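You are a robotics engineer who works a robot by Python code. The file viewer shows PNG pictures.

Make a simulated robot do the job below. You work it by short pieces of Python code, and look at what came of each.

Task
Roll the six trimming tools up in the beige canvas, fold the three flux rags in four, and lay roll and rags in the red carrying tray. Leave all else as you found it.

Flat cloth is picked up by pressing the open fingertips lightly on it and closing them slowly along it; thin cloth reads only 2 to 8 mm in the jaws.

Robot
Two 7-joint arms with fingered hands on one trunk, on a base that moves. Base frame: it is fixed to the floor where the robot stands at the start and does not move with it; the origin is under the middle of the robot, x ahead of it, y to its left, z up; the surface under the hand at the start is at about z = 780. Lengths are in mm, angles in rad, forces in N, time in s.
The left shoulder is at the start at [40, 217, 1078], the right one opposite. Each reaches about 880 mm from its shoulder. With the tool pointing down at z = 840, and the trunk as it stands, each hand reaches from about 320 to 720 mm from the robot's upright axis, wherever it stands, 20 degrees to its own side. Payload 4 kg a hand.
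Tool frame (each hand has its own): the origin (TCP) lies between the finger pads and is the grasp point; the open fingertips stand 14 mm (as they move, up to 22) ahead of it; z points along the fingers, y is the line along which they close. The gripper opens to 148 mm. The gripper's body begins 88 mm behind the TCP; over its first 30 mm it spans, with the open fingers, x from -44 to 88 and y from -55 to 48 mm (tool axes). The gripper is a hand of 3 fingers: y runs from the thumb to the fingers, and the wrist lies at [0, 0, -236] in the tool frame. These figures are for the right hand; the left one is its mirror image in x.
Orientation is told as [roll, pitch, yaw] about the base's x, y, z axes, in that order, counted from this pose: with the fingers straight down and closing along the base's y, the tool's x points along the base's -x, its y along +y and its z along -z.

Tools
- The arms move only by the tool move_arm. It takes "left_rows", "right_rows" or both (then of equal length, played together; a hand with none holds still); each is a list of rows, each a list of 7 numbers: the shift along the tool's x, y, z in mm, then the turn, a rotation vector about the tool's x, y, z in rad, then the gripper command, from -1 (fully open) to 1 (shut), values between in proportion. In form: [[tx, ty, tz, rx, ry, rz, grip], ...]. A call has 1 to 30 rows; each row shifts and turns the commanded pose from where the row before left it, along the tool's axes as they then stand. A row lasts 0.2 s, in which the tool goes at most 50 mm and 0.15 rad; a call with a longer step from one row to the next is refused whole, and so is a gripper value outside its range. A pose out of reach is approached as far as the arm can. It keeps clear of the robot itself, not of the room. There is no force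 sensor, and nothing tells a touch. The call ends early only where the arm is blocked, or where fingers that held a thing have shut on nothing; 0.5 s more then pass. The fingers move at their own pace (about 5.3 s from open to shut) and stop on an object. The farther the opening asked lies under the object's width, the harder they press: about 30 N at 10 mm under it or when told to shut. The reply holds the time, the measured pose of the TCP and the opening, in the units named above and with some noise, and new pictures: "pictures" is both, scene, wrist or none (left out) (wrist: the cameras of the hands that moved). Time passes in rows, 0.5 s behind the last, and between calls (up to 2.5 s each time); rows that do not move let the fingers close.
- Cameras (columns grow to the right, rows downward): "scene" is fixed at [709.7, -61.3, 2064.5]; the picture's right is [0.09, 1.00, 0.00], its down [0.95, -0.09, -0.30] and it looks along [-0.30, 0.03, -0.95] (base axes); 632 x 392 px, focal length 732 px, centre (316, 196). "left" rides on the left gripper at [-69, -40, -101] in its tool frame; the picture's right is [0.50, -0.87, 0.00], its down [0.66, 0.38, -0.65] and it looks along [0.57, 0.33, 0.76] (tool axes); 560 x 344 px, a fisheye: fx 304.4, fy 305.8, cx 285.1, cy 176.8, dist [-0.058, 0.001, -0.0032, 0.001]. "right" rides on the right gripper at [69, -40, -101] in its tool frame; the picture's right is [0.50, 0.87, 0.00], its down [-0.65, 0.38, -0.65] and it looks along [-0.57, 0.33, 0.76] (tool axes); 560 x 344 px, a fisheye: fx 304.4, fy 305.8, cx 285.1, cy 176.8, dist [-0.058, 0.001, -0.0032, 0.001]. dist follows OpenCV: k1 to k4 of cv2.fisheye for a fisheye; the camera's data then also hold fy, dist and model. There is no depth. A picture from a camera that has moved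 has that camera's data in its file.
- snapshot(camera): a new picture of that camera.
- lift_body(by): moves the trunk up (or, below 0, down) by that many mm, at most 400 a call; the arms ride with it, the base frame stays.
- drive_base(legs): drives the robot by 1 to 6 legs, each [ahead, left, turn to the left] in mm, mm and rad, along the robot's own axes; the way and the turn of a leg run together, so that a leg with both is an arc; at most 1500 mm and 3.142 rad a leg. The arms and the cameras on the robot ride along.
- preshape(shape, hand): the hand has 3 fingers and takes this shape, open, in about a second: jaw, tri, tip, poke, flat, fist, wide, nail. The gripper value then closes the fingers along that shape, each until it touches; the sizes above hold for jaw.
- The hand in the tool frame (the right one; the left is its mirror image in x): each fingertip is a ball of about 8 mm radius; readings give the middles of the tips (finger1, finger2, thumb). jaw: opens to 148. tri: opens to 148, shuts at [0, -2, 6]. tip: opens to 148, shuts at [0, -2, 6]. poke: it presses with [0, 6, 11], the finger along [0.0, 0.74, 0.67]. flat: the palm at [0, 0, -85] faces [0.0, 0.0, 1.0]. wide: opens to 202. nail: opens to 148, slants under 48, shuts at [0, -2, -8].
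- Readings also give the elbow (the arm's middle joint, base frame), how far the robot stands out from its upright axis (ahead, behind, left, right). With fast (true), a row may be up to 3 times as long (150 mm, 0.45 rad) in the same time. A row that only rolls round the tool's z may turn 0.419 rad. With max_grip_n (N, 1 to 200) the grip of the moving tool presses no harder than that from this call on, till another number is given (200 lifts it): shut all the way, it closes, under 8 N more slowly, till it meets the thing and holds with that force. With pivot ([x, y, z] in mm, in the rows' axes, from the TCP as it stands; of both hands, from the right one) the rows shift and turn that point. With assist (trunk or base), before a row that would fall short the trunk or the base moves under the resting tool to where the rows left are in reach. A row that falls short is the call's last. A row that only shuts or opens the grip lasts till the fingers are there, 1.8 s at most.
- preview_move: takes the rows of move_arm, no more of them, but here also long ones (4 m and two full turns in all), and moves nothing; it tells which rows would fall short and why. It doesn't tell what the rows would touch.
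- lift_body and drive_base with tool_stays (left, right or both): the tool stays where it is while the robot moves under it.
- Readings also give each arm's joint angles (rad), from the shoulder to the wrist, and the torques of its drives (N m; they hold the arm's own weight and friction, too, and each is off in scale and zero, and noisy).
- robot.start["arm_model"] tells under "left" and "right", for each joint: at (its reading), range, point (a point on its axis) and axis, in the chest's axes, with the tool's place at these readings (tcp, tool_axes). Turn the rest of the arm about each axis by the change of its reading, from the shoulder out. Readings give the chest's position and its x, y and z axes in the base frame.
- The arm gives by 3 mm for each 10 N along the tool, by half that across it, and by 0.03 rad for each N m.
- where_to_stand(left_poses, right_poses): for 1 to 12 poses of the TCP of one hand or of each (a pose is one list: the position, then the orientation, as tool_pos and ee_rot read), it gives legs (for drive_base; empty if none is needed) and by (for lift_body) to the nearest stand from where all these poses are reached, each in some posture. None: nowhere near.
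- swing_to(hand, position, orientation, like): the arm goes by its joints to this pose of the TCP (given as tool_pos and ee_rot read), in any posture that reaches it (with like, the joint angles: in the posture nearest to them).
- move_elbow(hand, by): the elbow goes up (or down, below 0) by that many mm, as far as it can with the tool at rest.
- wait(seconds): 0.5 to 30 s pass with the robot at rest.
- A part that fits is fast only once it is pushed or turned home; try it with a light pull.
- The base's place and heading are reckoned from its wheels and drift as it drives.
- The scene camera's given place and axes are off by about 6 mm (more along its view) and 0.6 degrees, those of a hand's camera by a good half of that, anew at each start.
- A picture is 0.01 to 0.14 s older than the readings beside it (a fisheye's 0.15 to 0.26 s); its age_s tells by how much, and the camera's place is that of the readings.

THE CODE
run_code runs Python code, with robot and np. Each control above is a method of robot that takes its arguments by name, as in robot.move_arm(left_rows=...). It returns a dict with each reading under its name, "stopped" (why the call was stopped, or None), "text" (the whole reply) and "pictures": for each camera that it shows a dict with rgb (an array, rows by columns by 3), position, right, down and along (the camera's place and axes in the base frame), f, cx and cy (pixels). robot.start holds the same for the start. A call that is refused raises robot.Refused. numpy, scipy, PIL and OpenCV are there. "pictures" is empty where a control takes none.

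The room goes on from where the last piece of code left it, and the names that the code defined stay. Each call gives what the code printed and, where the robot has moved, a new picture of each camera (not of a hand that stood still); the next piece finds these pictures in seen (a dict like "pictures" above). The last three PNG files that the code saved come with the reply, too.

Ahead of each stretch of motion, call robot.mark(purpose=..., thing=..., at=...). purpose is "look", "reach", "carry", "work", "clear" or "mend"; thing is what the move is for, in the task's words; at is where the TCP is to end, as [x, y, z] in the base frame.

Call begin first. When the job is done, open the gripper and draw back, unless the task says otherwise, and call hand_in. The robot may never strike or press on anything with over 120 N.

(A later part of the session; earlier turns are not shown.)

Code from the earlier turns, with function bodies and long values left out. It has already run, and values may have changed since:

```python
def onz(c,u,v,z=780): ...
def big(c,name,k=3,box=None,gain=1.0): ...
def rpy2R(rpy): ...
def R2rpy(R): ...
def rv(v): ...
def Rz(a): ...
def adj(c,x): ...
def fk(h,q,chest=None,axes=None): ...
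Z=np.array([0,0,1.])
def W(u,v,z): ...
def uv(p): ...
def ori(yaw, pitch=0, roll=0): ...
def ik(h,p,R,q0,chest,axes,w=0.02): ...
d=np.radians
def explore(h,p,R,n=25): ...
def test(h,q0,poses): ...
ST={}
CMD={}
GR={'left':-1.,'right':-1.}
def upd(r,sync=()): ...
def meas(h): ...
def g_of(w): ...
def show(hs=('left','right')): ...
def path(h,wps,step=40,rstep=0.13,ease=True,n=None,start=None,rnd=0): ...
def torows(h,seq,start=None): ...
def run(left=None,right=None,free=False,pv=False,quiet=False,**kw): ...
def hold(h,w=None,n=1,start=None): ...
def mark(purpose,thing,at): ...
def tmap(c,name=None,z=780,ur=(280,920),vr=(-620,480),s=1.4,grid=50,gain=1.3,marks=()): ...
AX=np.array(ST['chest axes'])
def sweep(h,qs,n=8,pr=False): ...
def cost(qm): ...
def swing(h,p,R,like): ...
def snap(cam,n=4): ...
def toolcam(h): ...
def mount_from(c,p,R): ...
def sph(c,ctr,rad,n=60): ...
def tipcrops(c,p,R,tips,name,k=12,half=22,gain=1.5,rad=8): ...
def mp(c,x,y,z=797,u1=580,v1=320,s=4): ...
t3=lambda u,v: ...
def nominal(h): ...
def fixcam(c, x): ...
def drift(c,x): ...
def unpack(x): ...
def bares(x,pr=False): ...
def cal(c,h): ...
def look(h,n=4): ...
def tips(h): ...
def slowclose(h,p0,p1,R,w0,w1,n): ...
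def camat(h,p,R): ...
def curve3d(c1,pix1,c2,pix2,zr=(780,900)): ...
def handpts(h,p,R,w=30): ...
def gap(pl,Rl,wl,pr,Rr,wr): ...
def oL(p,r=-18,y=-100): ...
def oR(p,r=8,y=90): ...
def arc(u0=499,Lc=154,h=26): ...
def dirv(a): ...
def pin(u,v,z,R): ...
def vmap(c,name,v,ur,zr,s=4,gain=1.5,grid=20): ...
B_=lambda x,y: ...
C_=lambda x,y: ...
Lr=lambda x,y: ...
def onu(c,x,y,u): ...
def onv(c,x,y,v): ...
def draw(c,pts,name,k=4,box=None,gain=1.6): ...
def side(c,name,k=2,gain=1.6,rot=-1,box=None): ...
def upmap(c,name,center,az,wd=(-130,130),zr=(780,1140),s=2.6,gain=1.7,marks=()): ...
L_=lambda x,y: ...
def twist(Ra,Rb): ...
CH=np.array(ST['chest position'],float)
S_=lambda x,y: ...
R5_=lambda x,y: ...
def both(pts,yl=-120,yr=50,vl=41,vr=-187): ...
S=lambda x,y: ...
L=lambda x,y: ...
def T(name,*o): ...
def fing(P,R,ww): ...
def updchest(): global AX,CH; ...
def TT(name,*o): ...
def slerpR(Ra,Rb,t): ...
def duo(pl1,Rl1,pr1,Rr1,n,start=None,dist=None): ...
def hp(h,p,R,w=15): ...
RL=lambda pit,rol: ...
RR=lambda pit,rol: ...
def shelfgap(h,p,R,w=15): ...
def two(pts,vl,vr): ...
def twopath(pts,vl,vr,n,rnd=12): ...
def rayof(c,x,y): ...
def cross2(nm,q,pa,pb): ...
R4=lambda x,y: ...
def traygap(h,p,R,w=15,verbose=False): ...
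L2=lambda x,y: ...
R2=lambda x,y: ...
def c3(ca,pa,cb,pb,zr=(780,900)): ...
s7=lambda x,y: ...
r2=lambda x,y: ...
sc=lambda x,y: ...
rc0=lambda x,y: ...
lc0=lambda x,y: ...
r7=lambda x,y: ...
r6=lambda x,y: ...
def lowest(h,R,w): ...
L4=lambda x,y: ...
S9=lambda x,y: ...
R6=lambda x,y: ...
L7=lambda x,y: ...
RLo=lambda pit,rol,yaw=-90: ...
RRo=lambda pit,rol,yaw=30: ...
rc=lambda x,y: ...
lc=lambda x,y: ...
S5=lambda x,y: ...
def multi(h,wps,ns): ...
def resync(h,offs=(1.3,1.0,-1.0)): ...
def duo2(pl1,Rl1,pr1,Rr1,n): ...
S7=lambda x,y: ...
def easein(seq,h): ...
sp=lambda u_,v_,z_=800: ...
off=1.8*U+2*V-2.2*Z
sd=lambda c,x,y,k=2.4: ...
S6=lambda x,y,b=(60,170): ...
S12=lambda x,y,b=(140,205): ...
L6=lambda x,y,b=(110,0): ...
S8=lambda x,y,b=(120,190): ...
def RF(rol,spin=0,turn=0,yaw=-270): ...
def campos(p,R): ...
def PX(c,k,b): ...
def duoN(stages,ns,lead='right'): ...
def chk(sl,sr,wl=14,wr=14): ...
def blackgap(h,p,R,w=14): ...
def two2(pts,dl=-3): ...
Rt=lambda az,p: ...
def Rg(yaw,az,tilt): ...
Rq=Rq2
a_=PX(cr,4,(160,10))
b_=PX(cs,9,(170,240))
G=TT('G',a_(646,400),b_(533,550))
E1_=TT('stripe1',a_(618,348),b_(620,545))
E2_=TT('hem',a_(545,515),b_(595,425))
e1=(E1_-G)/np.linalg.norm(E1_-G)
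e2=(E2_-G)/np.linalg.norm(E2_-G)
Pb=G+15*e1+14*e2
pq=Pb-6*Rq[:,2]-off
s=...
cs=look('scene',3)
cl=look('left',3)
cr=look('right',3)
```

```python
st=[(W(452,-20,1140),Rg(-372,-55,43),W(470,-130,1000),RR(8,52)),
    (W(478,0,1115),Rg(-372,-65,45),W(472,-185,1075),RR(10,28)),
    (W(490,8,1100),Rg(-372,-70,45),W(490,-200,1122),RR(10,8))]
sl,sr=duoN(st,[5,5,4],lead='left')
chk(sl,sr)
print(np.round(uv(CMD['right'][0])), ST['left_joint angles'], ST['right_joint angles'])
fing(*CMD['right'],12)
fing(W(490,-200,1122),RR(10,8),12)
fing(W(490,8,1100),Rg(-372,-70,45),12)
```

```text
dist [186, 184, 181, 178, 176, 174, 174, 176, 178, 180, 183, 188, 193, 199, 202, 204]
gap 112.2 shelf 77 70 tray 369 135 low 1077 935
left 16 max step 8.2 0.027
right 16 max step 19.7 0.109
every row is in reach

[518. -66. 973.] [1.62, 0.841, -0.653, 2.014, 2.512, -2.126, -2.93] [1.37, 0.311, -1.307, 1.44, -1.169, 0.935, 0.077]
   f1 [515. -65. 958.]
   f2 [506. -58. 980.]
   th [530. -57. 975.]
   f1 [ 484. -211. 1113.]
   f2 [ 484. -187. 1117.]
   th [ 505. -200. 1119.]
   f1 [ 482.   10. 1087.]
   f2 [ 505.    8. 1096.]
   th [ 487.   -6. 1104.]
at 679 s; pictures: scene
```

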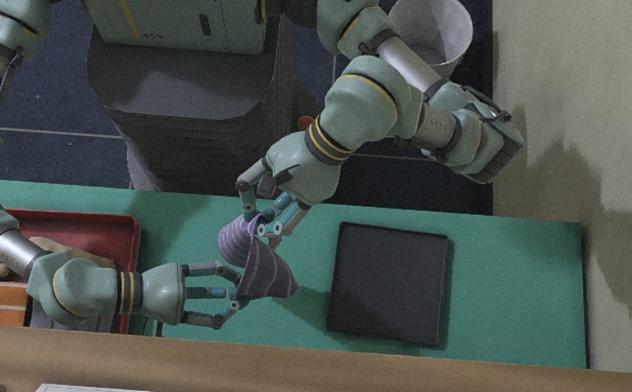

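```python
mark('work','purple flux rag',W(490,-200,1122))
r=run(left=sl,right=sr,max_grip_n=20)
```

```text
left uvz [ 491.3   11.2 1098.6] meas-cmd [ 1.3  3.2 -1.4] drot [-0.004  0.004 -0.005] w 12.8 q [ 1.28  0.76 -0.33  1.75  2.68 -2.38 -3.02] elbow [ 310.  246. 1029.]
right uvz [ 491.1 -198.5 1120.1] meas-cmd [ 1.1  1.5 -1.9] drot [ 0.005 -0.001  0.003] w 12.2 q [ 2.35  0.2  -1.88  1.44 -1.4   1.64  0.64] elbow [ 303. -474. 1328.]
t 682.7 stopped None chest [   4. -211. 1078.]
at 683 s; pictures: scene, right, left
```

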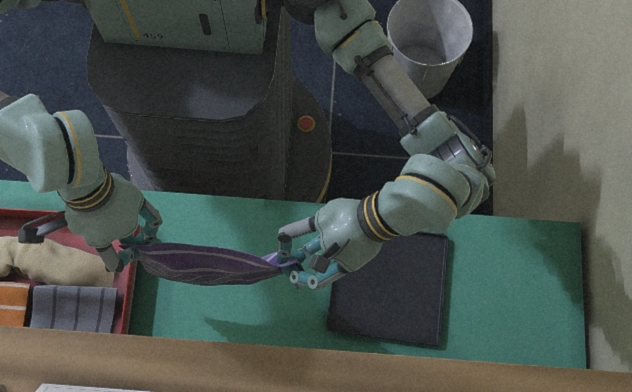

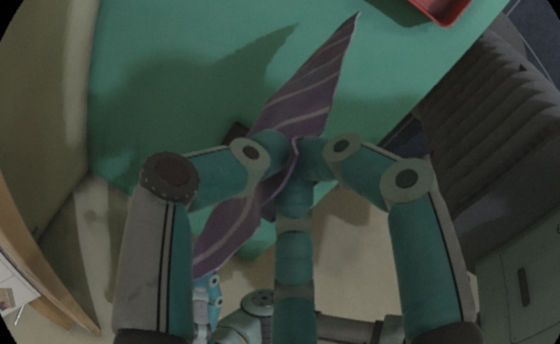

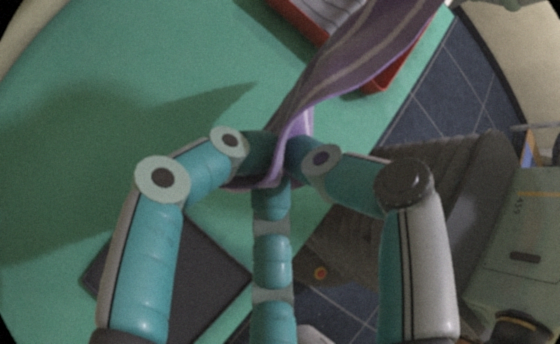

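```python
cs=look('scene',3); cl=look('left',3); cr=look('right',3)
big(cs,'s.png',4,(120,160,400,340),1.2); big(cl,'l.png',2,None,1.2); big(cr,'r.png',2,None,1.2)
```

```text
at 685 s; pictures: s.png, l.png, r.png
```

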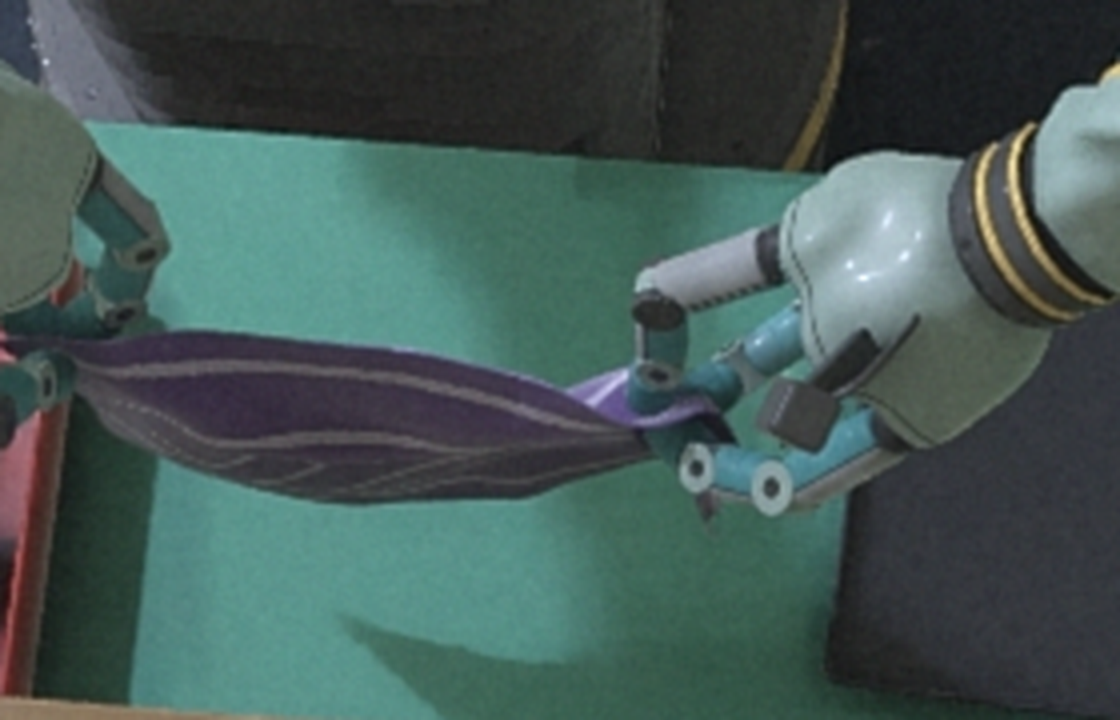

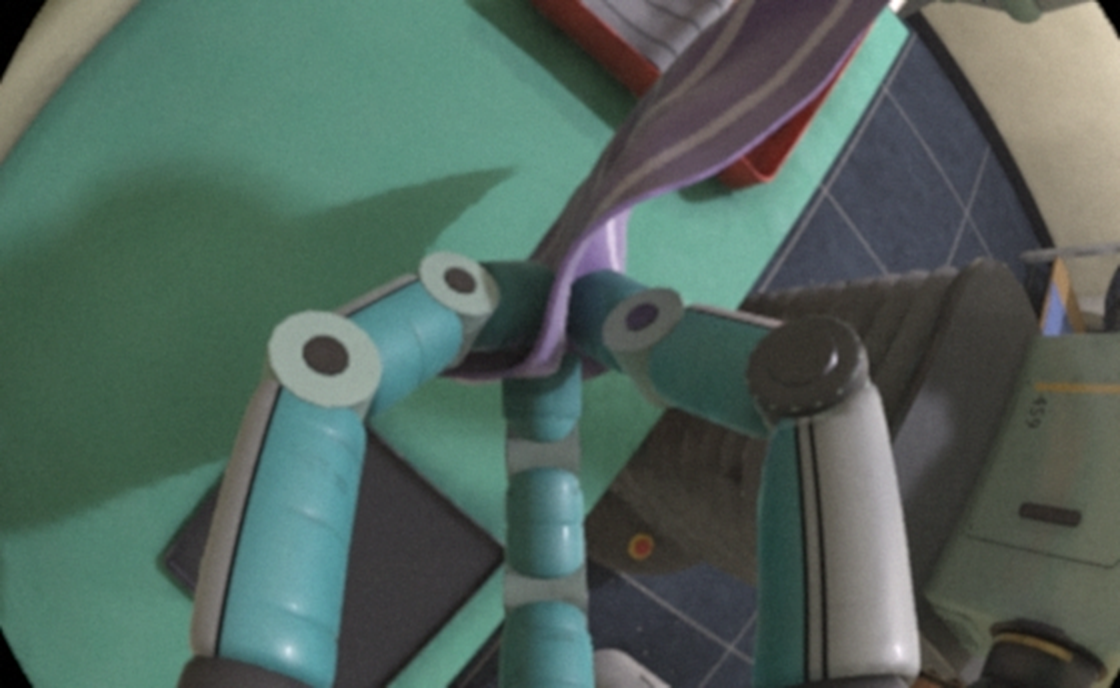

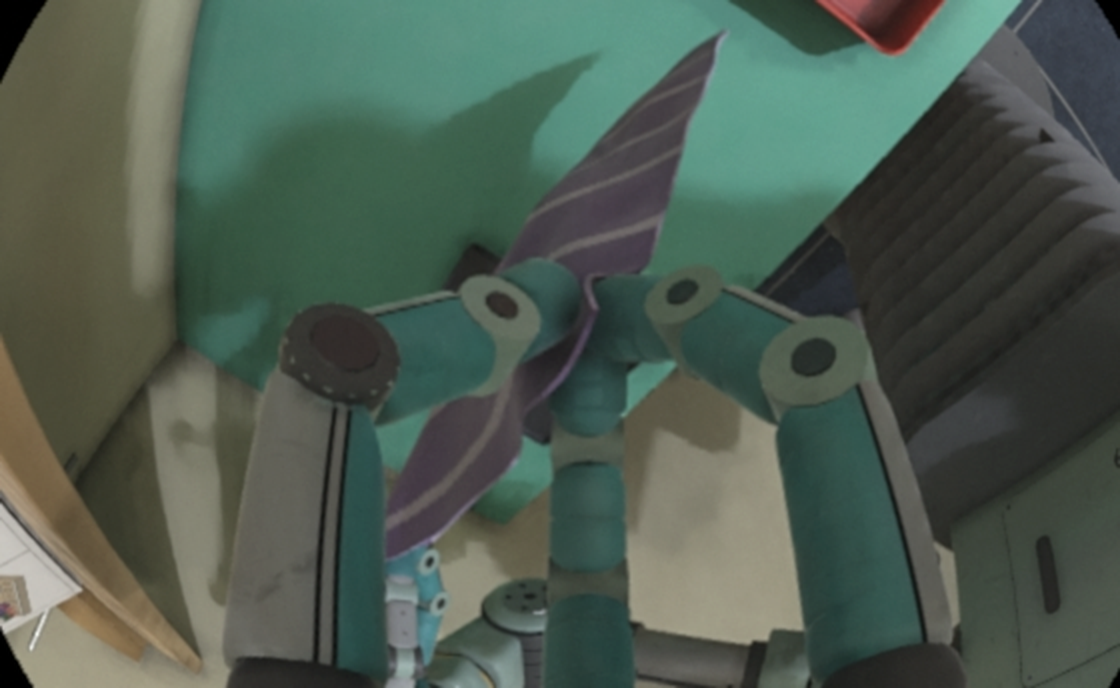

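```python
S_=PX(cs,4,(120,160))
for z in (900,880,860,840):
    print(z, np.round(uv(onz(*rc(724,33),z))), np.round(uv(onz(*S_(710,522),z))), np.round(uv(onz(*S_(525,497),z))), np.round(uv(onz(*S_(350,503),z))))
big(cs,'s.png',8,(120,225,320,310),1.5)
```

```text
900 [ 478. -229.  900.] [493.  21. 900.] [488. -54. 900.] [ 496. -124.  900.]
880 [ 476. -226.  880.] [489.  20. 880.] [484. -56. 880.] [ 492. -127.  880.]
860 [ 474. -222.  860.] [485.  20. 860.] [481. -58. 860.] [ 489. -130.  860.]
840 [ 471. -219.  840.] [481.  19. 840.] [477. -60. 840.] [ 485. -133.  840.]
at 685 s; pictures: s.png
```

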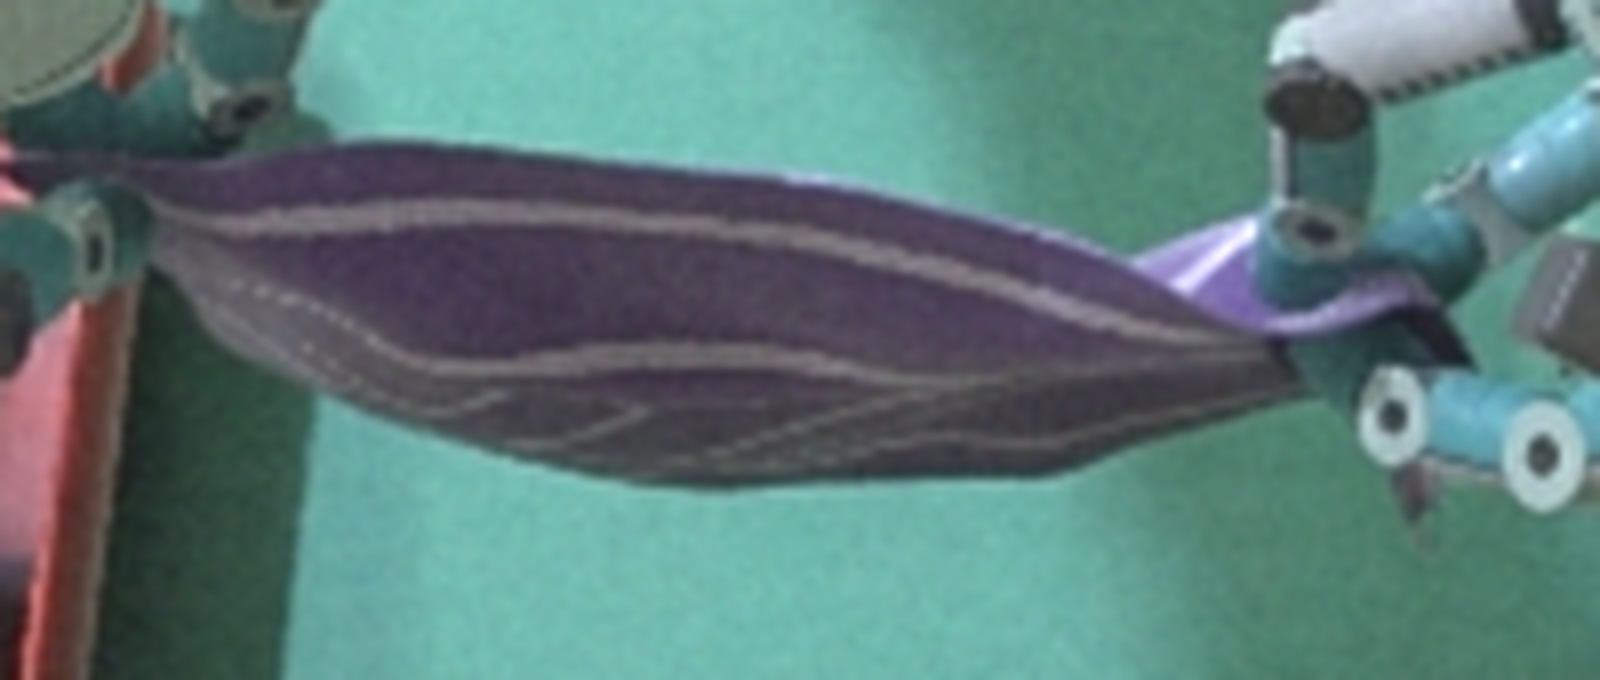

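```python
pts=[(str(z),onz(*rc(724,33),z)) for z in (920,900,880,860,840)]
draw(cs,pts,'s.png',8,(120,225,320,310),1.5)
big(cr,'r.png',6,(235,5,385,150),1.6)
big(cl,'l.png',4,(240,0,470,200),1.5)
```

```text
at 685 s; pictures: s.png, r.png, l.png
```

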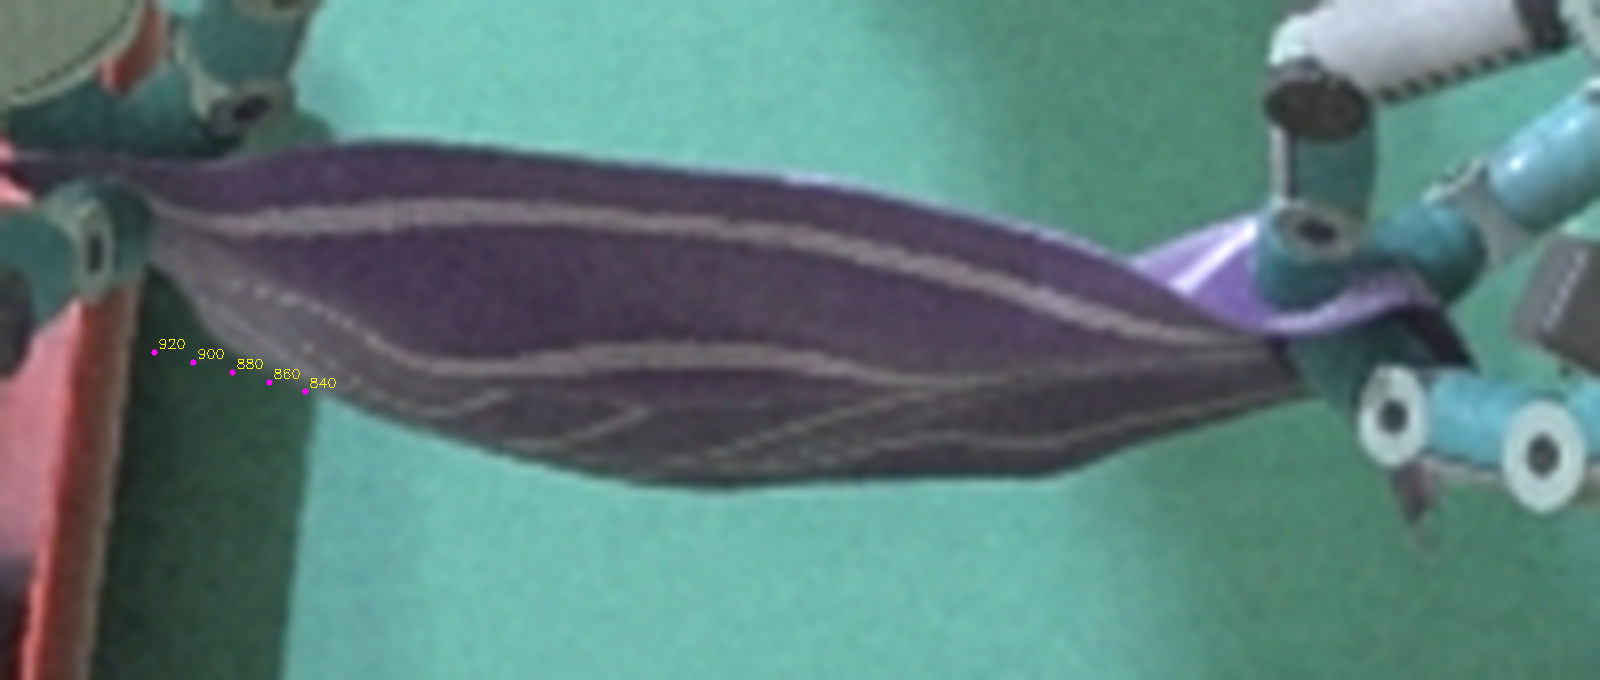

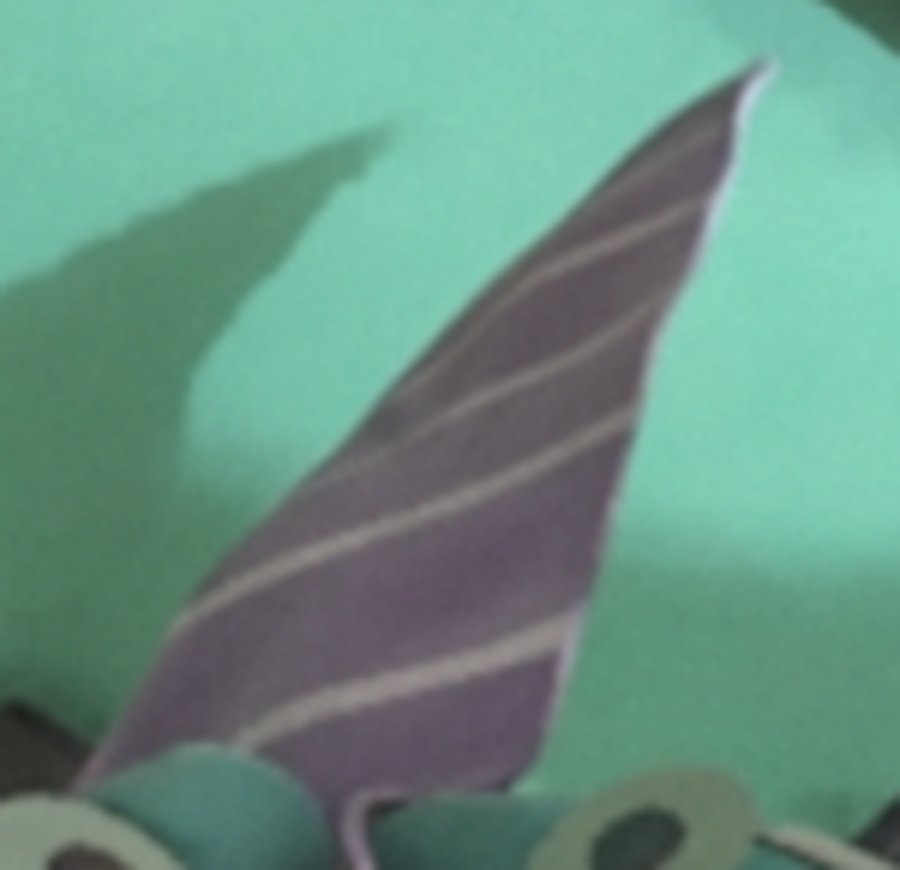

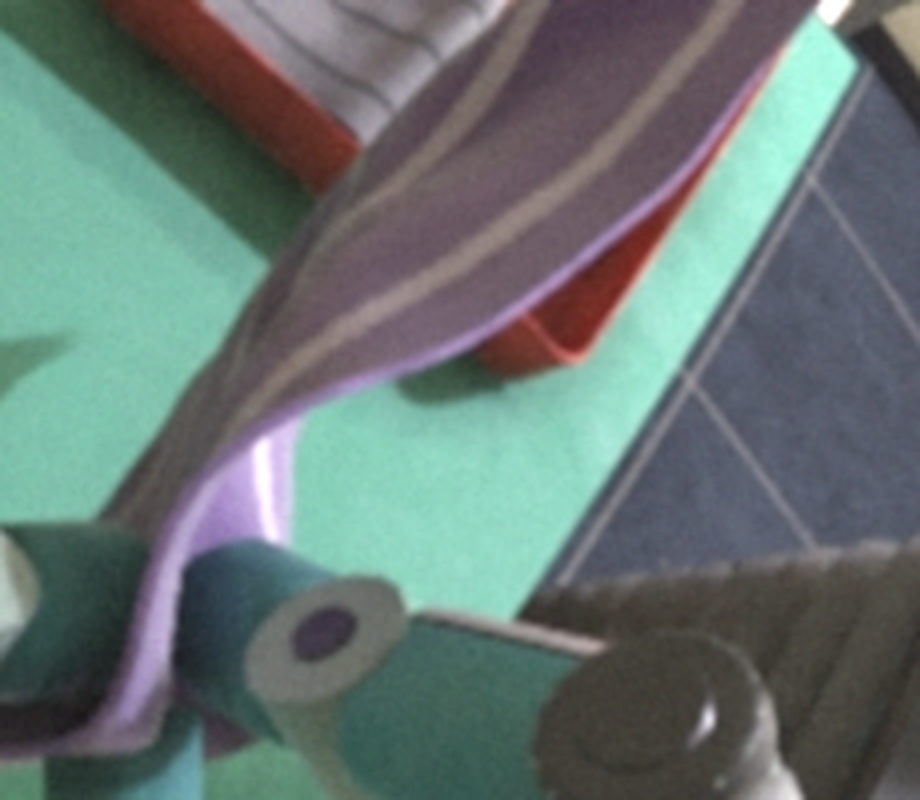

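```python
print(robot.start['arm_model']['left']['joints'] if 'joints' in robot.start['arm_model']['left'] else robot.start['arm_model']['left'].keys())
vL,vR=10,-203
LP=[('hover',W(545,vL,1040),Rg(-368,-65,45)),('touch',W(549,vL,1020),Rg(-366,-65,45)),('b1',W(520,vL,990),Rg(-364,-70,45)),('b2',W(470,vL,940),Rg(-362,-75,45)),('b3',W(425,vL,897),Rg(-360,-80,45)),('b4',W(402,vL,872),Rg(-360,-85,45)),
    ('r1',W(455,vL,880),Rg(-360,-85,45)),('r2',W(515,vL,855),Rg(-358,-85,45)),('r3',W(555,vL,815),Rg(-352,-90,45))]
test('left',ST['left_joint angles'],LP)
for n,p,R in LP: print(n,shelfgap('left',p,R,14),blackgap('left',p,R,14))
for z_,p_ in((1062,10),(1062,20),(1062,25),(1062,30)): print(p_,shelfgap('right',W(547,vR,z_),RR(p_,8),14))
```

```text
dict_keys(['at', 'range', 'point', 'axis', 'slides', 'tcp', 'tool_axes'])
hover                  [ 1.12  0.56 -0.15  1.67  2.51 -2.6  -2.99] err 0.0 0.0 elbow [334. 194. 968.] wrist [ 475.  161. 1207.]
touch                  [ 1.07  0.53 -0.12  1.68  2.47 -2.6  -2.99] err 0.0 0.0 elbow [331. 188. 951.] wrist [ 479.  161. 1187.]
b1                     [ 0.96  0.58 -0.1   1.76  2.52 -2.55 -2.95] err 0.0 0.0 elbow [309. 203. 926.] wrist [ 463.  167. 1157.]
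b2                     [ 0.76  0.62 -0.03  1.93  2.55 -2.5  -2.92] err 0.0 0.0 elbow [266. 218. 883.] wrist [ 427.  171. 1107.]
b3                     [ 0.58  0.65  0.03  2.04  2.57 -2.46 -2.9 ] err 0.0 0.0 elbow [224. 226. 850.] wrist [ 396.  174. 1064.]
b4                     [ 0.49  0.65  0.05  2.06  2.6  -2.46 -2.92] err 0.0 0.0 elbow [202. 229. 836.] wrist [ 388.  176. 1039.]
r1                     [ 0.64  0.6  -0.03  1.87  2.57 -2.52 -2.95] err 0.0 0.0 elbow [243. 212. 853.] wrist [ 441.  176. 1047.]
r2                     [ 0.72  0.46 -0.01  1.6   2.5  -2.68 -2.99] err 0.0 0.0 elbow [279. 168. 852.] wrist [ 501.  176. 1022.]
r3                     [ 0.8   0.35  0.04  1.29  2.41 -2.82 -2.99] err 0.0 0.0 elbow [307. 131. 861.] wrist [555. 177. 982.]
hover 25 233
touch 29 214
b1 67 186
b2 133 139
b3 179 101
b4 199 78
r1 151 86
r2 126 64
r3 139 33
10 26
20 44
25 54
30 58
at 685 s; pictures: none, as the robot has not moved
```

```python
print(robot.start['arm_model']['left']['range'])
LP=[('hover',W(522,vL,1065),Rg(-370,-68,45)),('touch',W(520,vL,1028),Rg(-368,-68,45)),('b1',W(490,vL,990),Rg(-366,-70,45)),('b2',W(440,vL,940),Rg(-364,-75,45)),('b3',W(395,vL,895),Rg(-362,-80,45)),('b4',W(372,vL,870),Rg(-360,-85,45)),
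    ('r1',W(425,vL,878),Rg(-360,-85,45)),('r2',W(480,vL,855),Rg(-358,-85,45)),('r3',W(520,vL,815),Rg(-355,-90,45))]
test('left',ST['left_joint angles'],LP)
for n,p,R in LP: print(n,shelfgap('left',p,R,14),blackgap('left',p,R,14))
RP=[('hover',W(522,vR,1087),RR(16,8)),('touch',W(520,vR,1050),RR(16,8)),('b1',W(490,vR,1012),RR(14,8)),('b2',W(440,vR,962),RR(10,8)),('b3',W(395,vR,917),RR(6,8)),('b4',W(372,vR,892),RR(4,8)),
    ('r1',W(430,vR,897),RR(2,8)),('r2',W(495,vR,868),RR(-2,8)),('r3',W(545,vR,816),RR(-8,8))]
test('right',ST['right_joint angles'],RP)
for n,p,R in RP: print(n,shelfgap('right',p,R,14),traygap('right',p,R,14))
```

```text
[[-1.15192, 2.96706], [-0.40143, 2.56563], [-2.56563, 2.56563], [0.03491, 2.51327], [-2.86234, 2.86234], [-2.86234, 2.86234], [-3.00197, 3.00197]]
hover                  [ 1.18  0.63 -0.22  1.7   2.59 -2.52 -2.99] err 0.0 0.0 elbow [327. 216. 991.] wrist [ 460.  165. 1232.]
touch                  [ 1.07  0.61 -0.16  1.75  2.54 -2.52 -2.99] err 0.0 0.0 elbow [318. 212. 958.] wrist [ 458.  165. 1195.]
b1                     [ 0.92  0.64 -0.1   1.88  2.54 -2.48 -2.96] err 0.0 0.0 elbow [291. 222. 922.] wrist [ 433.  167. 1157.]
b2                     [ 0.71  0.68 -0.01  2.04  2.57 -2.43 -2.94] err 0.0 0.0 elbow [247. 235. 880.] wrist [ 397.  171. 1107.]
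b3                     [ 0.5   0.69  0.07  2.15  2.58 -2.4  -2.93] err 0.0 0.0 elbow [201. 240. 846.] wrist [ 366.  174. 1062.]
b4                     [ 0.41  0.7   0.09  2.16  2.6  -2.39 -2.93] err 0.0 0.0 elbow [178. 243. 833.] wrist [ 358.  176. 1037.]
r1                     [ 0.56  0.65 -0.01  1.98  2.57 -2.44 -2.96] err 0.0 0.0 elbow [219. 227. 847.] wrist [ 411.  176. 1045.]
r2                     [ 0.64  0.53 -0.02  1.75  2.51 -2.57 -2.99] err 0.0 0.0 elbow [251. 191. 843.] wrist [ 466.  176. 1022.]
r3                     [ 0.71  0.41  0.01  1.48  2.48 -2.75 -2.99] err 0.0 0.0 elbow [279. 153. 842.] wrist [520. 177. 982.]
hover 44 257
touch 48 222
b1 89 185
b2 155 139
b3 207 98
b4 226 77
r1 176 84
r2 149 64
r3 151 29
hover                  [ 2.29  0.21 -1.91  1.49 -1.49  1.5   0.75] err 0.0 0.0 elbow [ 317. -476. 1311.] wrist [ 457. -234. 1311.]
touch                  [ 2.24  0.23 -1.92  1.58 -1.54  1.42  0.85] err 0.0 0.0 elbow [ 327. -482. 1296.] wrist [ 455. -234. 1274.]
b1                     [ 2.21  0.26 -1.92  1.73 -1.57  1.36  0.99] err 0.0 0.0 elbow [ 333. -492. 1285.] wrist [ 433. -235. 1238.]
b2                     [ 2.15  0.27 -1.92  1.92 -1.62  1.29  1.18] err 0.0 0.0 elbow [ 343. -498. 1268.] wrist [ 399. -235. 1192.]
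b3                     [ 2.08  0.27 -1.93  2.06 -1.67  1.23  1.35] err 0.0 0.0 elbow [ 356. -497. 1247.] wrist [ 370. -236. 1149.]
b4                     [ 2.04  0.26 -1.94  2.12 -1.71  1.19  1.44] err 0.0 0.0 elbow [ 363. -493. 1233.] wrist [ 356. -236. 1125.]
r1                     [ 2.    0.26 -1.95  1.89 -1.61  1.26  1.14] err 0.0 0.0 elbow [ 369. -496. 1219.] wrist [ 422. -236. 1130.]
r2                     [ 1.88  0.21 -1.98  1.56 -1.53  1.33  0.82] err 0.0 0.0 elbow [ 386. -477. 1180.] wrist [ 503. -236. 1101.]
r3                     [ 1.73  0.11 -2.01  1.15 -1.46  1.46  0.46] err 0.0 0.0 elbow [ 401. -438. 1123.] wrist [ 578. -235. 1047.]
hover 54 (245, 1068)
touch 66 (209, 1031)
b1 106 (172, 994)
b2 149 (126, 944)
b3 179 (87, 900)
b4 197 (68, 875)
r1 131 (71, 880)
r2 68 (51, 852)
r3 70 (18, 799)
at 685 s; pictures: none, as the robot has not moved
```

```python
q0=[0.64,0.53,-0.02,1.75,2.51,-2.57,-2.99]
def elb(q0,p,R,dz=0):
    q,e,er,P=ik('left',p,R,np.array(q0,float),CH+Z*dz,AX,0.02)
    E=uv(P[3]);Wr=uv(P[5]); Sh=uv(P[1])
    pts=np.array([E+(Wr-E)*t for t in np.linspace(0,1,30)]+[E+(Sh-E)*t for t in np.linspace(0,1,30)])
    dd=np.hypot(np.maximum(305-pts[:,0],0),np.maximum(pts[:,2]-780,0)).min()
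    return q.round(2),round(e,1),round(er,3),E.round(0),round(dd)
for dz in (0,80):
  for yaw in(-360,-350,-340):
    for az,tilt in((-90,45),(-90,35),(-70,45),(-70,35),(-50,35)):
        print(dz,yaw,az,tilt,*elb(q0,W(520,vL,815),Rg(yaw,az,tilt),dz))
```

```text
0 -360 -90 45 [ 0.71  0.39  0.04  1.48  2.54 -2.85 -2.99] 0.2 0.001 [281. 146. 840.] 65
0 -360 -90 35 [ 0.75  0.45 -0.13  1.55  2.43 -2.76 -2.99] 0.0 0.0 [286. 162. 856.] 78
0 -360 -70 45 [ 0.59  0.29  0.19  1.78  2.35 -2.85 -2.99] 8.4 0.054 [258. 117. 805.] 50
0 -360 -70 35 [ 0.64  0.35  0.05  1.77  2.3  -2.84 -2.99] 0.0 0.0 [267. 133. 820.] 55
0 -360 -50 35 [ 0.58  0.3   0.07  1.97  2.12 -2.85 -2.99] 5.1 0.033 [254. 114. 801.] 53
0 -350 -90 45 [ 0.71  0.45 -0.04  1.48  2.42 -2.63 -2.99] 0.0 0.0 [276. 163. 846.] 72
0 -350 -90 35 [ 0.76  0.49 -0.18  1.55  2.37 -2.64 -2.91] 0.0 0.0 [284. 172. 861.] 84
0 -350 -70 45 [ 0.58  0.29  0.21  1.75  2.26 -2.76 -2.99] 0.0 0.0 [255. 115. 802.] 50
0 -350 -70 35 [ 0.64  0.41 -0.01  1.77  2.19 -2.65 -2.94] 0.0 0.0 [263. 150. 825.] 62
0 -350 -50 35 [ 0.56  0.3   0.08  1.96  2.01 -2.72 -2.98] 0.0 0.0 [249. 117. 798.] 54
0 -340 -90 45 [ 0.71  0.48 -0.08  1.48  2.39 -2.55 -2.88] 0.0 0.0 [274. 171. 849.] 76
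0 -340 -90 35 [ 0.76  0.51 -0.21  1.55  2.34 -2.58 -2.77] 0.0 0.0 [283. 177. 864.] 87
0 -340 -70 45 [ 0.57  0.35  0.14  1.75  2.16 -2.56 -2.94] 0.0 0.0 [248. 136. 806.] 56
0 -340 -70 35 [ 0.64  0.43 -0.04  1.77  2.16 -2.59 -2.81] 0.0 0.0 [261. 157. 828.] 65
0 -340 -50 35 [ 0.56  0.33  0.05  1.96  1.97 -2.65 -2.84] 0.0 0.0 [247. 126. 800.] 57
80 -360 -90 45 [ 0.6   0.31  0.09  1.5   2.37 -2.85 -2.99] 23.3 0.137 [258. 121. 887.] 117
80 -360 -90 35 [ 0.62  0.34 -0.02  1.54  2.28 -2.85 -2.99] 15.6 0.09 [265. 125. 895.] 121
80 -360 -70 45 [ 0.51  0.24  0.18  1.76  2.21 -2.85 -2.99] 32.9 0.203 [237.  98. 863.] 107
80 -360 -70 35 [ 0.54  0.28  0.06  1.75  2.14 -2.85 -2.99] 23.0 0.138 [246. 108. 873.] 110
80 -360 -50 35 [ 0.5   0.25  0.04  1.92  1.98 -2.85 -2.99] 29.3 0.183 [234.  95. 860.] 107
80 -350 -90 45 [ 0.61  0.28  0.15  1.41  2.32 -2.85 -2.99] 8.3 0.046 [263. 112. 887.] 115
80 -350 -90 35 [ 0.63  0.29  0.06  1.46  2.22 -2.85 -2.99] 0.7 0.004 [268. 113. 892.] 118
80 -350 -70 45 [ 0.51  0.19  0.27  1.71  2.16 -2.85 -2.99] 19.8 0.118 [238.  82. 859.] 103
80 -350 -70 35 [ 0.53  0.22  0.16  1.71  2.08 -2.85 -2.99] 10.2 0.058 [245.  89. 866.] 105
80 -350 -50 35 [ 0.48  0.17  0.15  1.89  1.92 -2.85 -2.99] 19.4 0.118 [231.  72. 852.] 103
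80 -340 -90 45 [ 0.61  0.29  0.14  1.36  2.23 -2.74 -2.99] 0.0 0.0 [264. 116. 889.] 117
80 -340 -90 35 [ 0.62  0.36 -0.04  1.46  2.12 -2.63 -2.97] 0.0 0.0 [264. 133. 897.] 124
80 -340 -70 45 [ 0.51  0.13  0.37  1.66  2.1  -2.85 -2.99] 6.5 0.037 [240.  63. 856.] 99
80 -340 -70 35 [ 0.52  0.18  0.22  1.68  1.98 -2.79 -2.99] 0.0 0.0 [243.  78. 862.] 102
80 -340 -50 35 [ 0.47  0.09  0.26  1.88  1.84 -2.85 -2.99] 9.8 0.058 [230.  44. 847.] 100
at 685 s; pictures: none, as the robot has not moved
```

```python
for yaw in(-360,-355,-350):
    for az,tilt in((-100,45),(-100,35),(-110,35),(-110,40),(-100,28)):
        print(yaw,az,tilt,*elb(q0,W(520,vL,815),Rg(yaw,az,tilt),0))
print()
LP=[('hover',W(522,vL,1065),Rg(-370,-70,44)),('touch',W(520,vL,1028),Rg(-368,-72,43)),('b1',W(490,vL,990),Rg(-366,-76,42)),('b2',W(440,vL,940),Rg(-364,-82,40)),('b3',W(395,vL,895),Rg(-362,-86,38)),('b4',W(372,vL,870),Rg(-360,-90,37)),
    ('r1',W(425,vL,878),Rg(-360,-92,37)),('r2',W(480,vL,855),Rg(-358,-96,36)),('r3',W(520,vL,815),Rg(-356,-102,35))]
q=ST['left_joint angles']
for n,p,R in LP:
    o=elb(q,p,R); q=o[0]; print(n,*o,shelfgap('left',p,R,14),blackgap('left',p,R,14))
```

```text
-360 -100 45 [ 0.79  0.45 -0.11  1.33  2.62 -2.83 -2.99] 0.0 0.0 [295. 160. 865.] 86
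-360 -100 35 [ 0.82  0.49 -0.25  1.43  2.5  -2.74 -2.99] 0.0 0.0 [298. 172. 878.] 98
-360 -110 35 [ 0.91  0.52 -0.39  1.32  2.58 -2.73 -2.99] 0.0 0.0 [311. 176. 900.] 120
-360 -110 40 [ 0.9   0.5  -0.34  1.25  2.64 -2.77 -2.99] 0.0 0.0 [311. 172. 897.] 117
-360 -100 28 [ 0.86  0.51 -0.35  1.5   2.45 -2.73 -2.95] 0.0 0.0 [302. 176. 887.] 107
-355 -100 45 [ 0.79  0.47 -0.15  1.33  2.56 -2.72 -2.99] 0.0 0.0 [294. 167. 869.] 89
-355 -100 35 [ 0.83  0.51 -0.28  1.43  2.47 -2.68 -2.95] 0.0 0.0 [297. 176. 880.] 100
-355 -110 35 [ 0.91  0.52 -0.41  1.32  2.57 -2.71 -2.92] 0.0 0.0 [311. 178. 902.] 122
-355 -110 40 [ 0.9   0.52 -0.37  1.25  2.61 -2.71 -2.96] 0.0 0.0 [311. 176. 899.] 119
-355 -100 28 [ 0.86  0.52 -0.36  1.5   2.44 -2.7  -2.88] 0.0 0.0 [302. 178. 888.] 108
-350 -100 45 [ 0.8   0.5  -0.19  1.33  2.53 -2.64 -2.97] 0.0 0.0 [292. 174. 872.] 93
-350 -100 35 [ 0.83  0.51 -0.29  1.43  2.46 -2.66 -2.88] 0.0 0.0 [297. 178. 881.] 102
-350 -110 35 [ 0.91  0.53 -0.42  1.32  2.56 -2.68 -2.85] 0.0 0.0 [311. 179. 903.] 123
-350 -110 40 [ 0.91  0.52 -0.39  1.25  2.6  -2.68 -2.89] 0.0 0.0 [310. 178. 901.] 121
-350 -100 28 [ 0.86  0.53 -0.37  1.5   2.42 -2.67 -2.81] 0.0 0.0 [301. 180. 890.] 110

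hover [ 1.21  0.64 -0.26  1.67  2.61 -2.52 -2.99] 0.0 0.0 [327. 219. 998.] 218 40 257
touch [ 1.11  0.64 -0.24  1.7   2.58 -2.51 -2.99] 0.0 0.0 [319. 218. 972.] 192 41 222
b1 [ 0.99  0.68 -0.21  1.81  2.6  -2.47 -2.96] 0.0 0.0 [296. 231. 944.] 164 82 186
b2 [ 0.81  0.74 -0.18  1.97  2.62 -2.41 -2.91] 0.0 0.0 [257. 249. 911.] 139 137 140
b3 [ 0.63  0.78 -0.13  2.11  2.6  -2.38 -2.88] 0.0 0.0 [218. 260. 882.] 134 182 101
b4 [ 0.54  0.79 -0.11  2.16  2.59 -2.36 -2.86] 0.0 0.0 [198. 264. 870.] 140 203 81
r1 [ 0.7   0.74 -0.23  1.95  2.59 -2.43 -2.89] 0.0 0.0 [239. 247. 886.] 125 148 87
r2 [ 0.8   0.64 -0.31  1.68  2.54 -2.52 -2.94] 0.0 0.0 [273. 217. 890.] 115 111 67
r3 [ 0.85  0.52 -0.32  1.41  2.47 -2.64 -2.99] 0.0 0.0 [299. 180. 886.] 107 116 34
at 685 s; pictures: none, as the robot has not moved
```

```python
RP=[('hover',W(524,vR,1087),RR(16,8)),('touch',W(520,vR,1050),RR(16,8)),('b1',W(490,vR,1012),RR(14,8)),('b2',W(440,vR,962),RR(10,8)),('b3',W(395,vR,917),RR(6,8)),('b4',W(372,vR,892),RR(4,8))]
LP[0]=('hover',W(524,vL,1065),Rg(-370,-70,44))
ns=[4,3,3,3,3,2]
sl=easein(multi('left',[(p,R) for n,p,R in LP[:6]],ns),'left'); sr=easein(multi('right',[(p,R) for n,p,R in RP],ns),'right')
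chk(sl,sr)
```

```text
dist [205, 205, 207, 208, 209, 209, 209, 209, 209, 209, 209, 209, 209, 209, 209, 209, 210, 210, 210]
gap 142.4 shelf 37 55 tray 258 68 low 852 875
left 19 max step 23.6 0.034
right 19 max step 23.6 0.026
every row is in reach
at 685 s; pictures: scene
```

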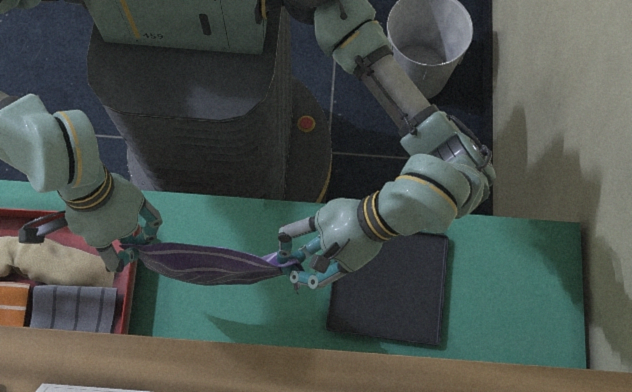

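```python
mark('work','purple flux rag',RP[-1][1])
r=run(left=sl,right=sr,max_grip_n=20)
```

```text
left uvz [372.3  12.4 869. ] meas-cmd [ 0.3  2.4 -1. ] drot [-0.004  0.006 -0.006] w 12.6 q [ 0.53  0.82 -0.11  2.16  2.59 -2.33 -2.89] elbow [193. 268. 875.]
right uvz [ 373.5 -201.5  890.5] meas-cmd [ 1.5  1.5 -1.5] drot [-0.    -0.003  0.003] w 12.2 q [ 2.06  0.24 -1.95  2.13 -1.71  1.17  1.46] elbow [ 363. -491. 1238.]
t 689.4 stopped None chest [   4. -211. 1077.]
at 689 s; pictures: scene, right, left
```

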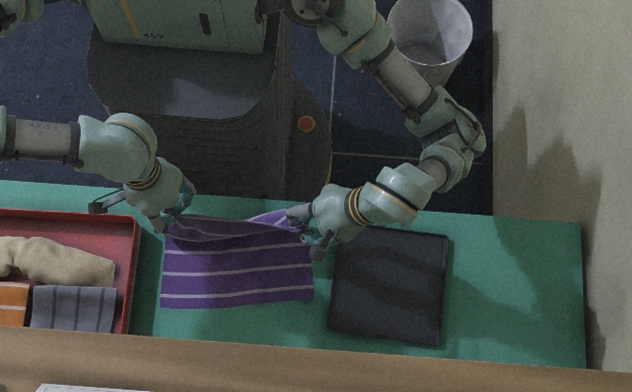

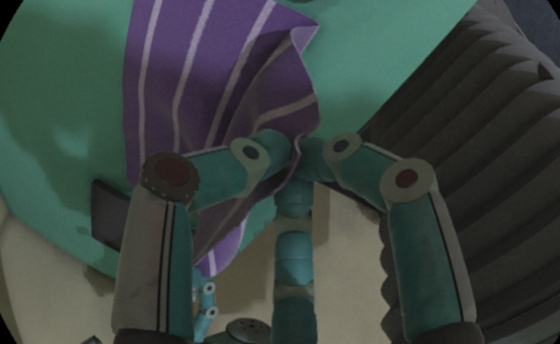

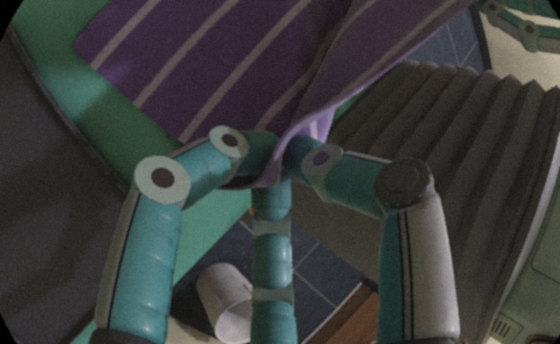

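```python
cs=look('scene',4); cl=look('left',3); cr=look('right',3)
tmap(cs,'s.png',z=783,ur=(300,640),vr=(-320,120),s=2.6,grid=25,gain=1.4); big(cl,'l.png',2,None,1.2); big(cr,'r.png',2,None,1.2)
```

```text
at 689 s; pictures: s.png, l.png, r.png
```

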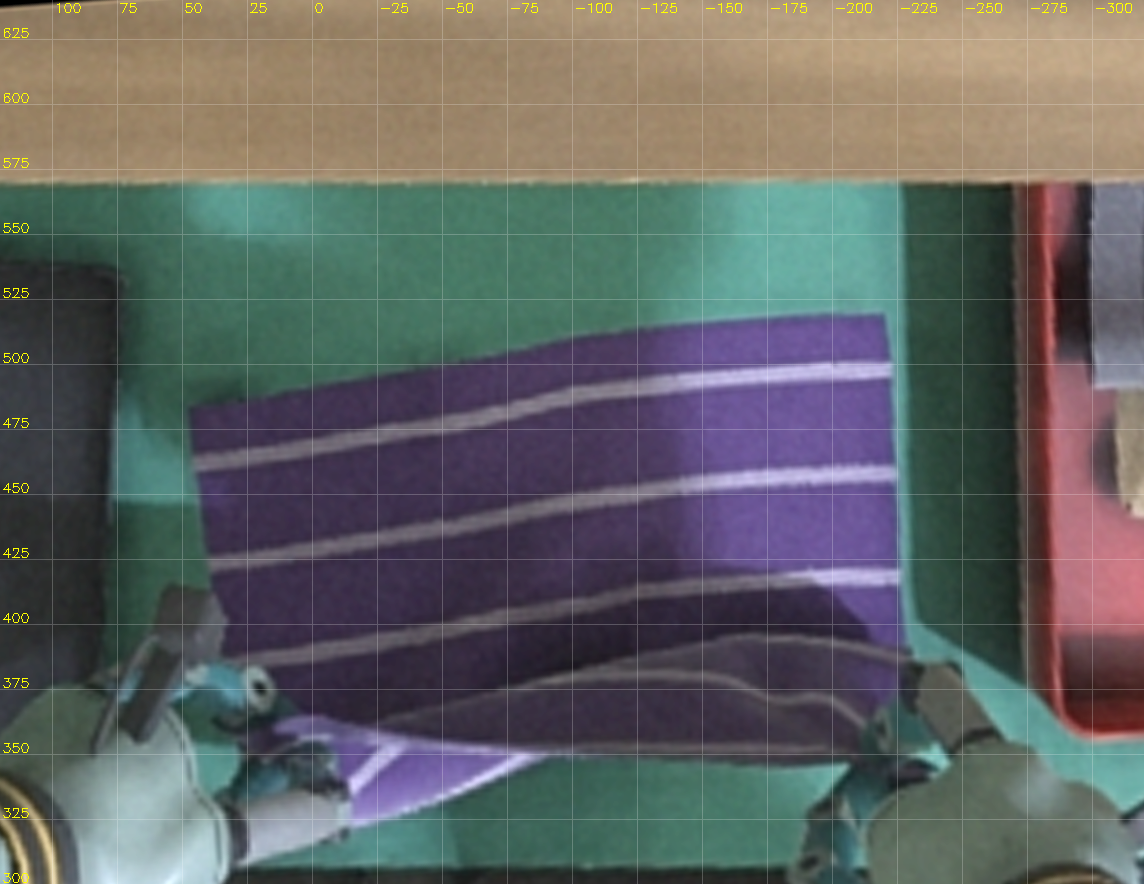

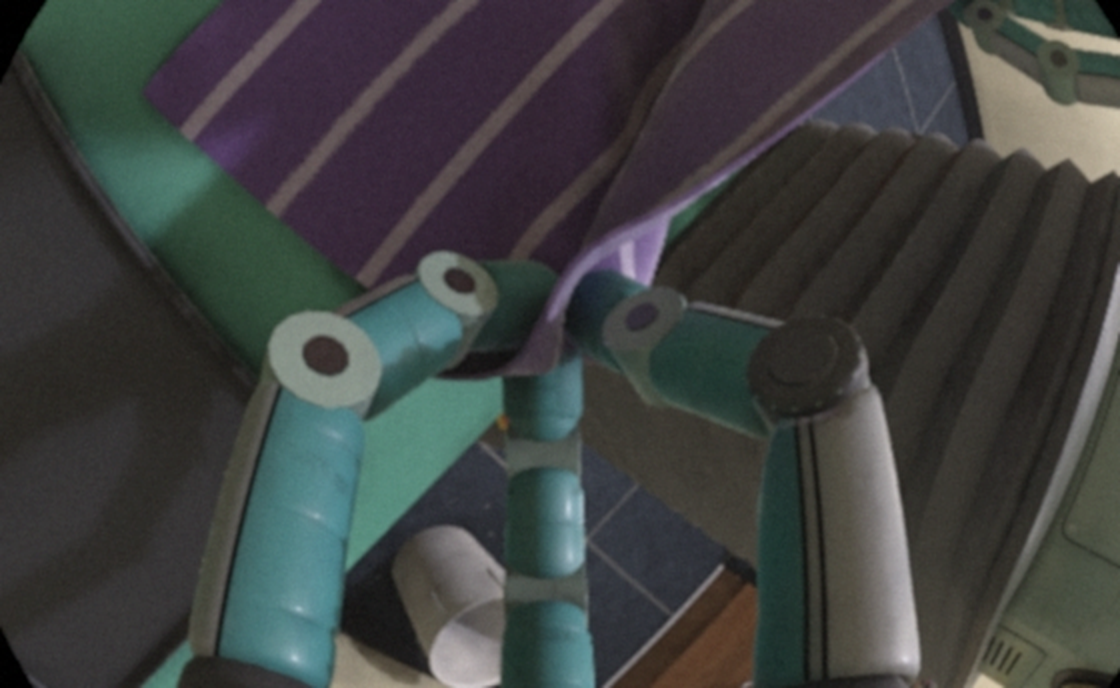

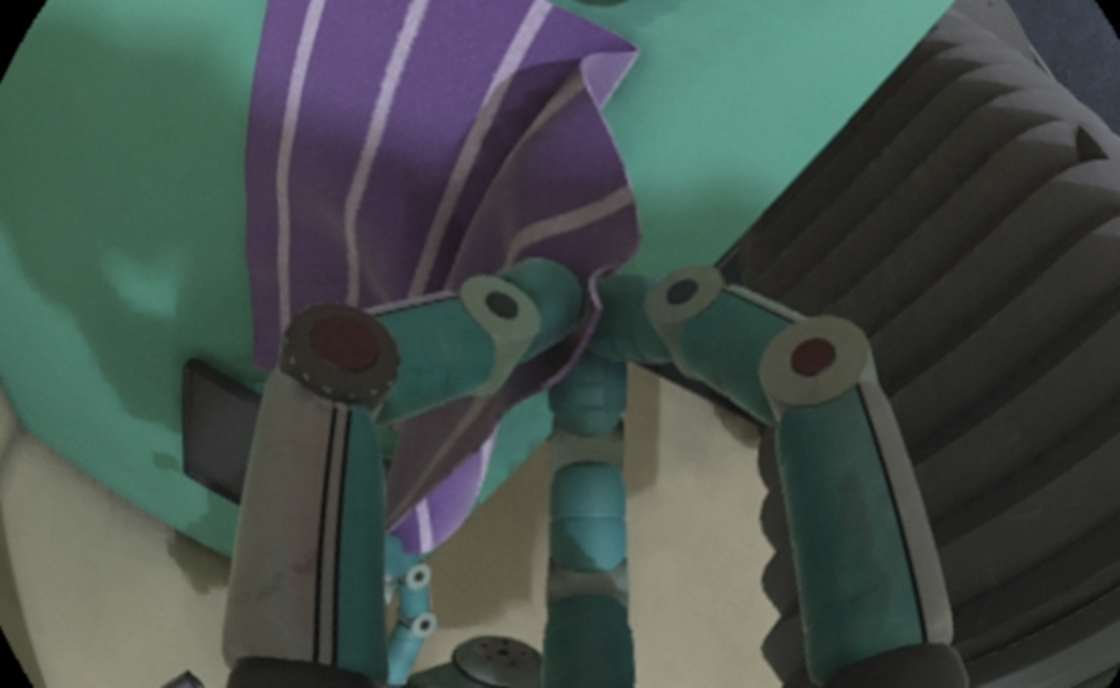

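```python
Lw=[(W(405,10,876),Rg(-358,-90,37)),(W(443,10,850),Rg(-356,-94,36)),(W(460,9,815),Rg(-354,-98,36))]
Rw=[(W(424,-202,896),Rz(d(3))@RR(2,8)),(W(475,-201,866),Rz(d(6))@RR(-2,8)),(W(497,-200,820),Rz(d(7))@RR(-8,8))]
ns=[3,3,4]
sl=easein(multi('left',Lw,ns),'left'); sr=easein(multi('right',Rw,ns),'right')
chk(sl,sr); print([blackgap('left',a[0],a[1],30) for a in sl], elb(ST['left_joint angles'],*Lw[-1]))
mark('work','purple flux rag',Rw[-1][0])
r=run(left=sl,right=sr,max_grip_n=20)
```

```text
dist [209, 209, 209, 209, 209, 209, 210, 209, 209, 208, 208]
gap 140.1 shelf 146 79 tray 251 22 low 795 803
left 11 max step 15.3 0.022
right 11 max step 19.7 0.031
every row is in reach

[78, 79, 81, 80, 74, 66, 59, 51, 43, 36, 27] (array([ 0.68,  0.64, -0.28,  1.73,  2.47, -2.47, -2.94]), np.float64(0.0), np.float64(0.0), array([249., 218., 864.]), 101)
left uvz [460.9  10.6 813.8] meas-cmd [ 0.9  1.6 -1.2] drot [-0.006  0.003 -0.005] w 12.6 q [ 0.67  0.65 -0.28  1.74  2.48 -2.47 -2.95] elbow [247. 220. 865.]
right uvz [ 499.2 -198.1  818.6] meas-cmd [ 2.2  1.9 -1.4] drot [ 0.001 -0.004  0.001] w 12.2 q [ 1.79  0.15 -2.02  1.41 -1.45  1.37  0.56] elbow [ 398. -457. 1145.]
t 693.0 stopped None chest [   5. -211. 1076.]
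at 693 s; pictures: scene, right, left
```

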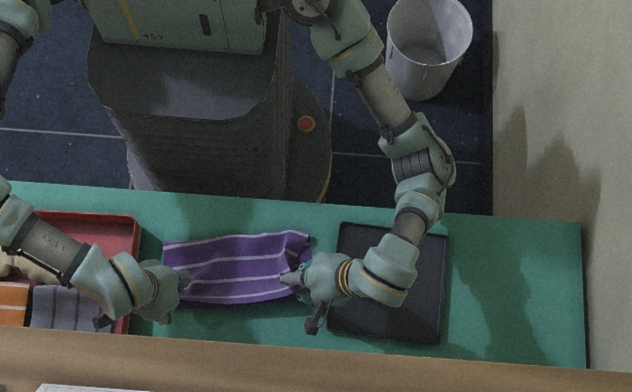

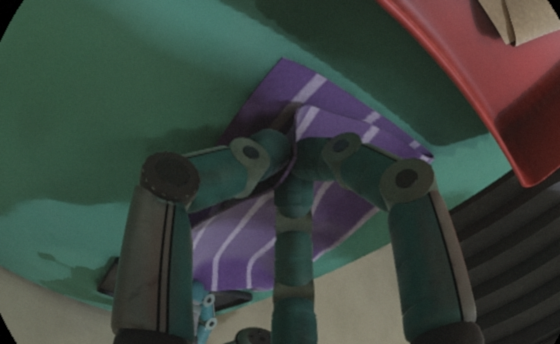

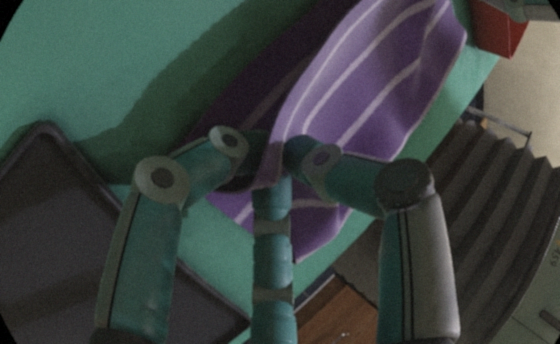

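```python
cs=look('scene',4); cl=look('left',3); cr=look('right',3)
tmap(cs,'s.png',z=790,ur=(300,600),vr=(-300,120),s=2.8,grid=25,gain=1.5); big(cl,'l.png',2,None,1.4); big(cr,'r.png',2,None,1.4)
```

```text
at 693 s; pictures: s.png, l.png, r.png
```

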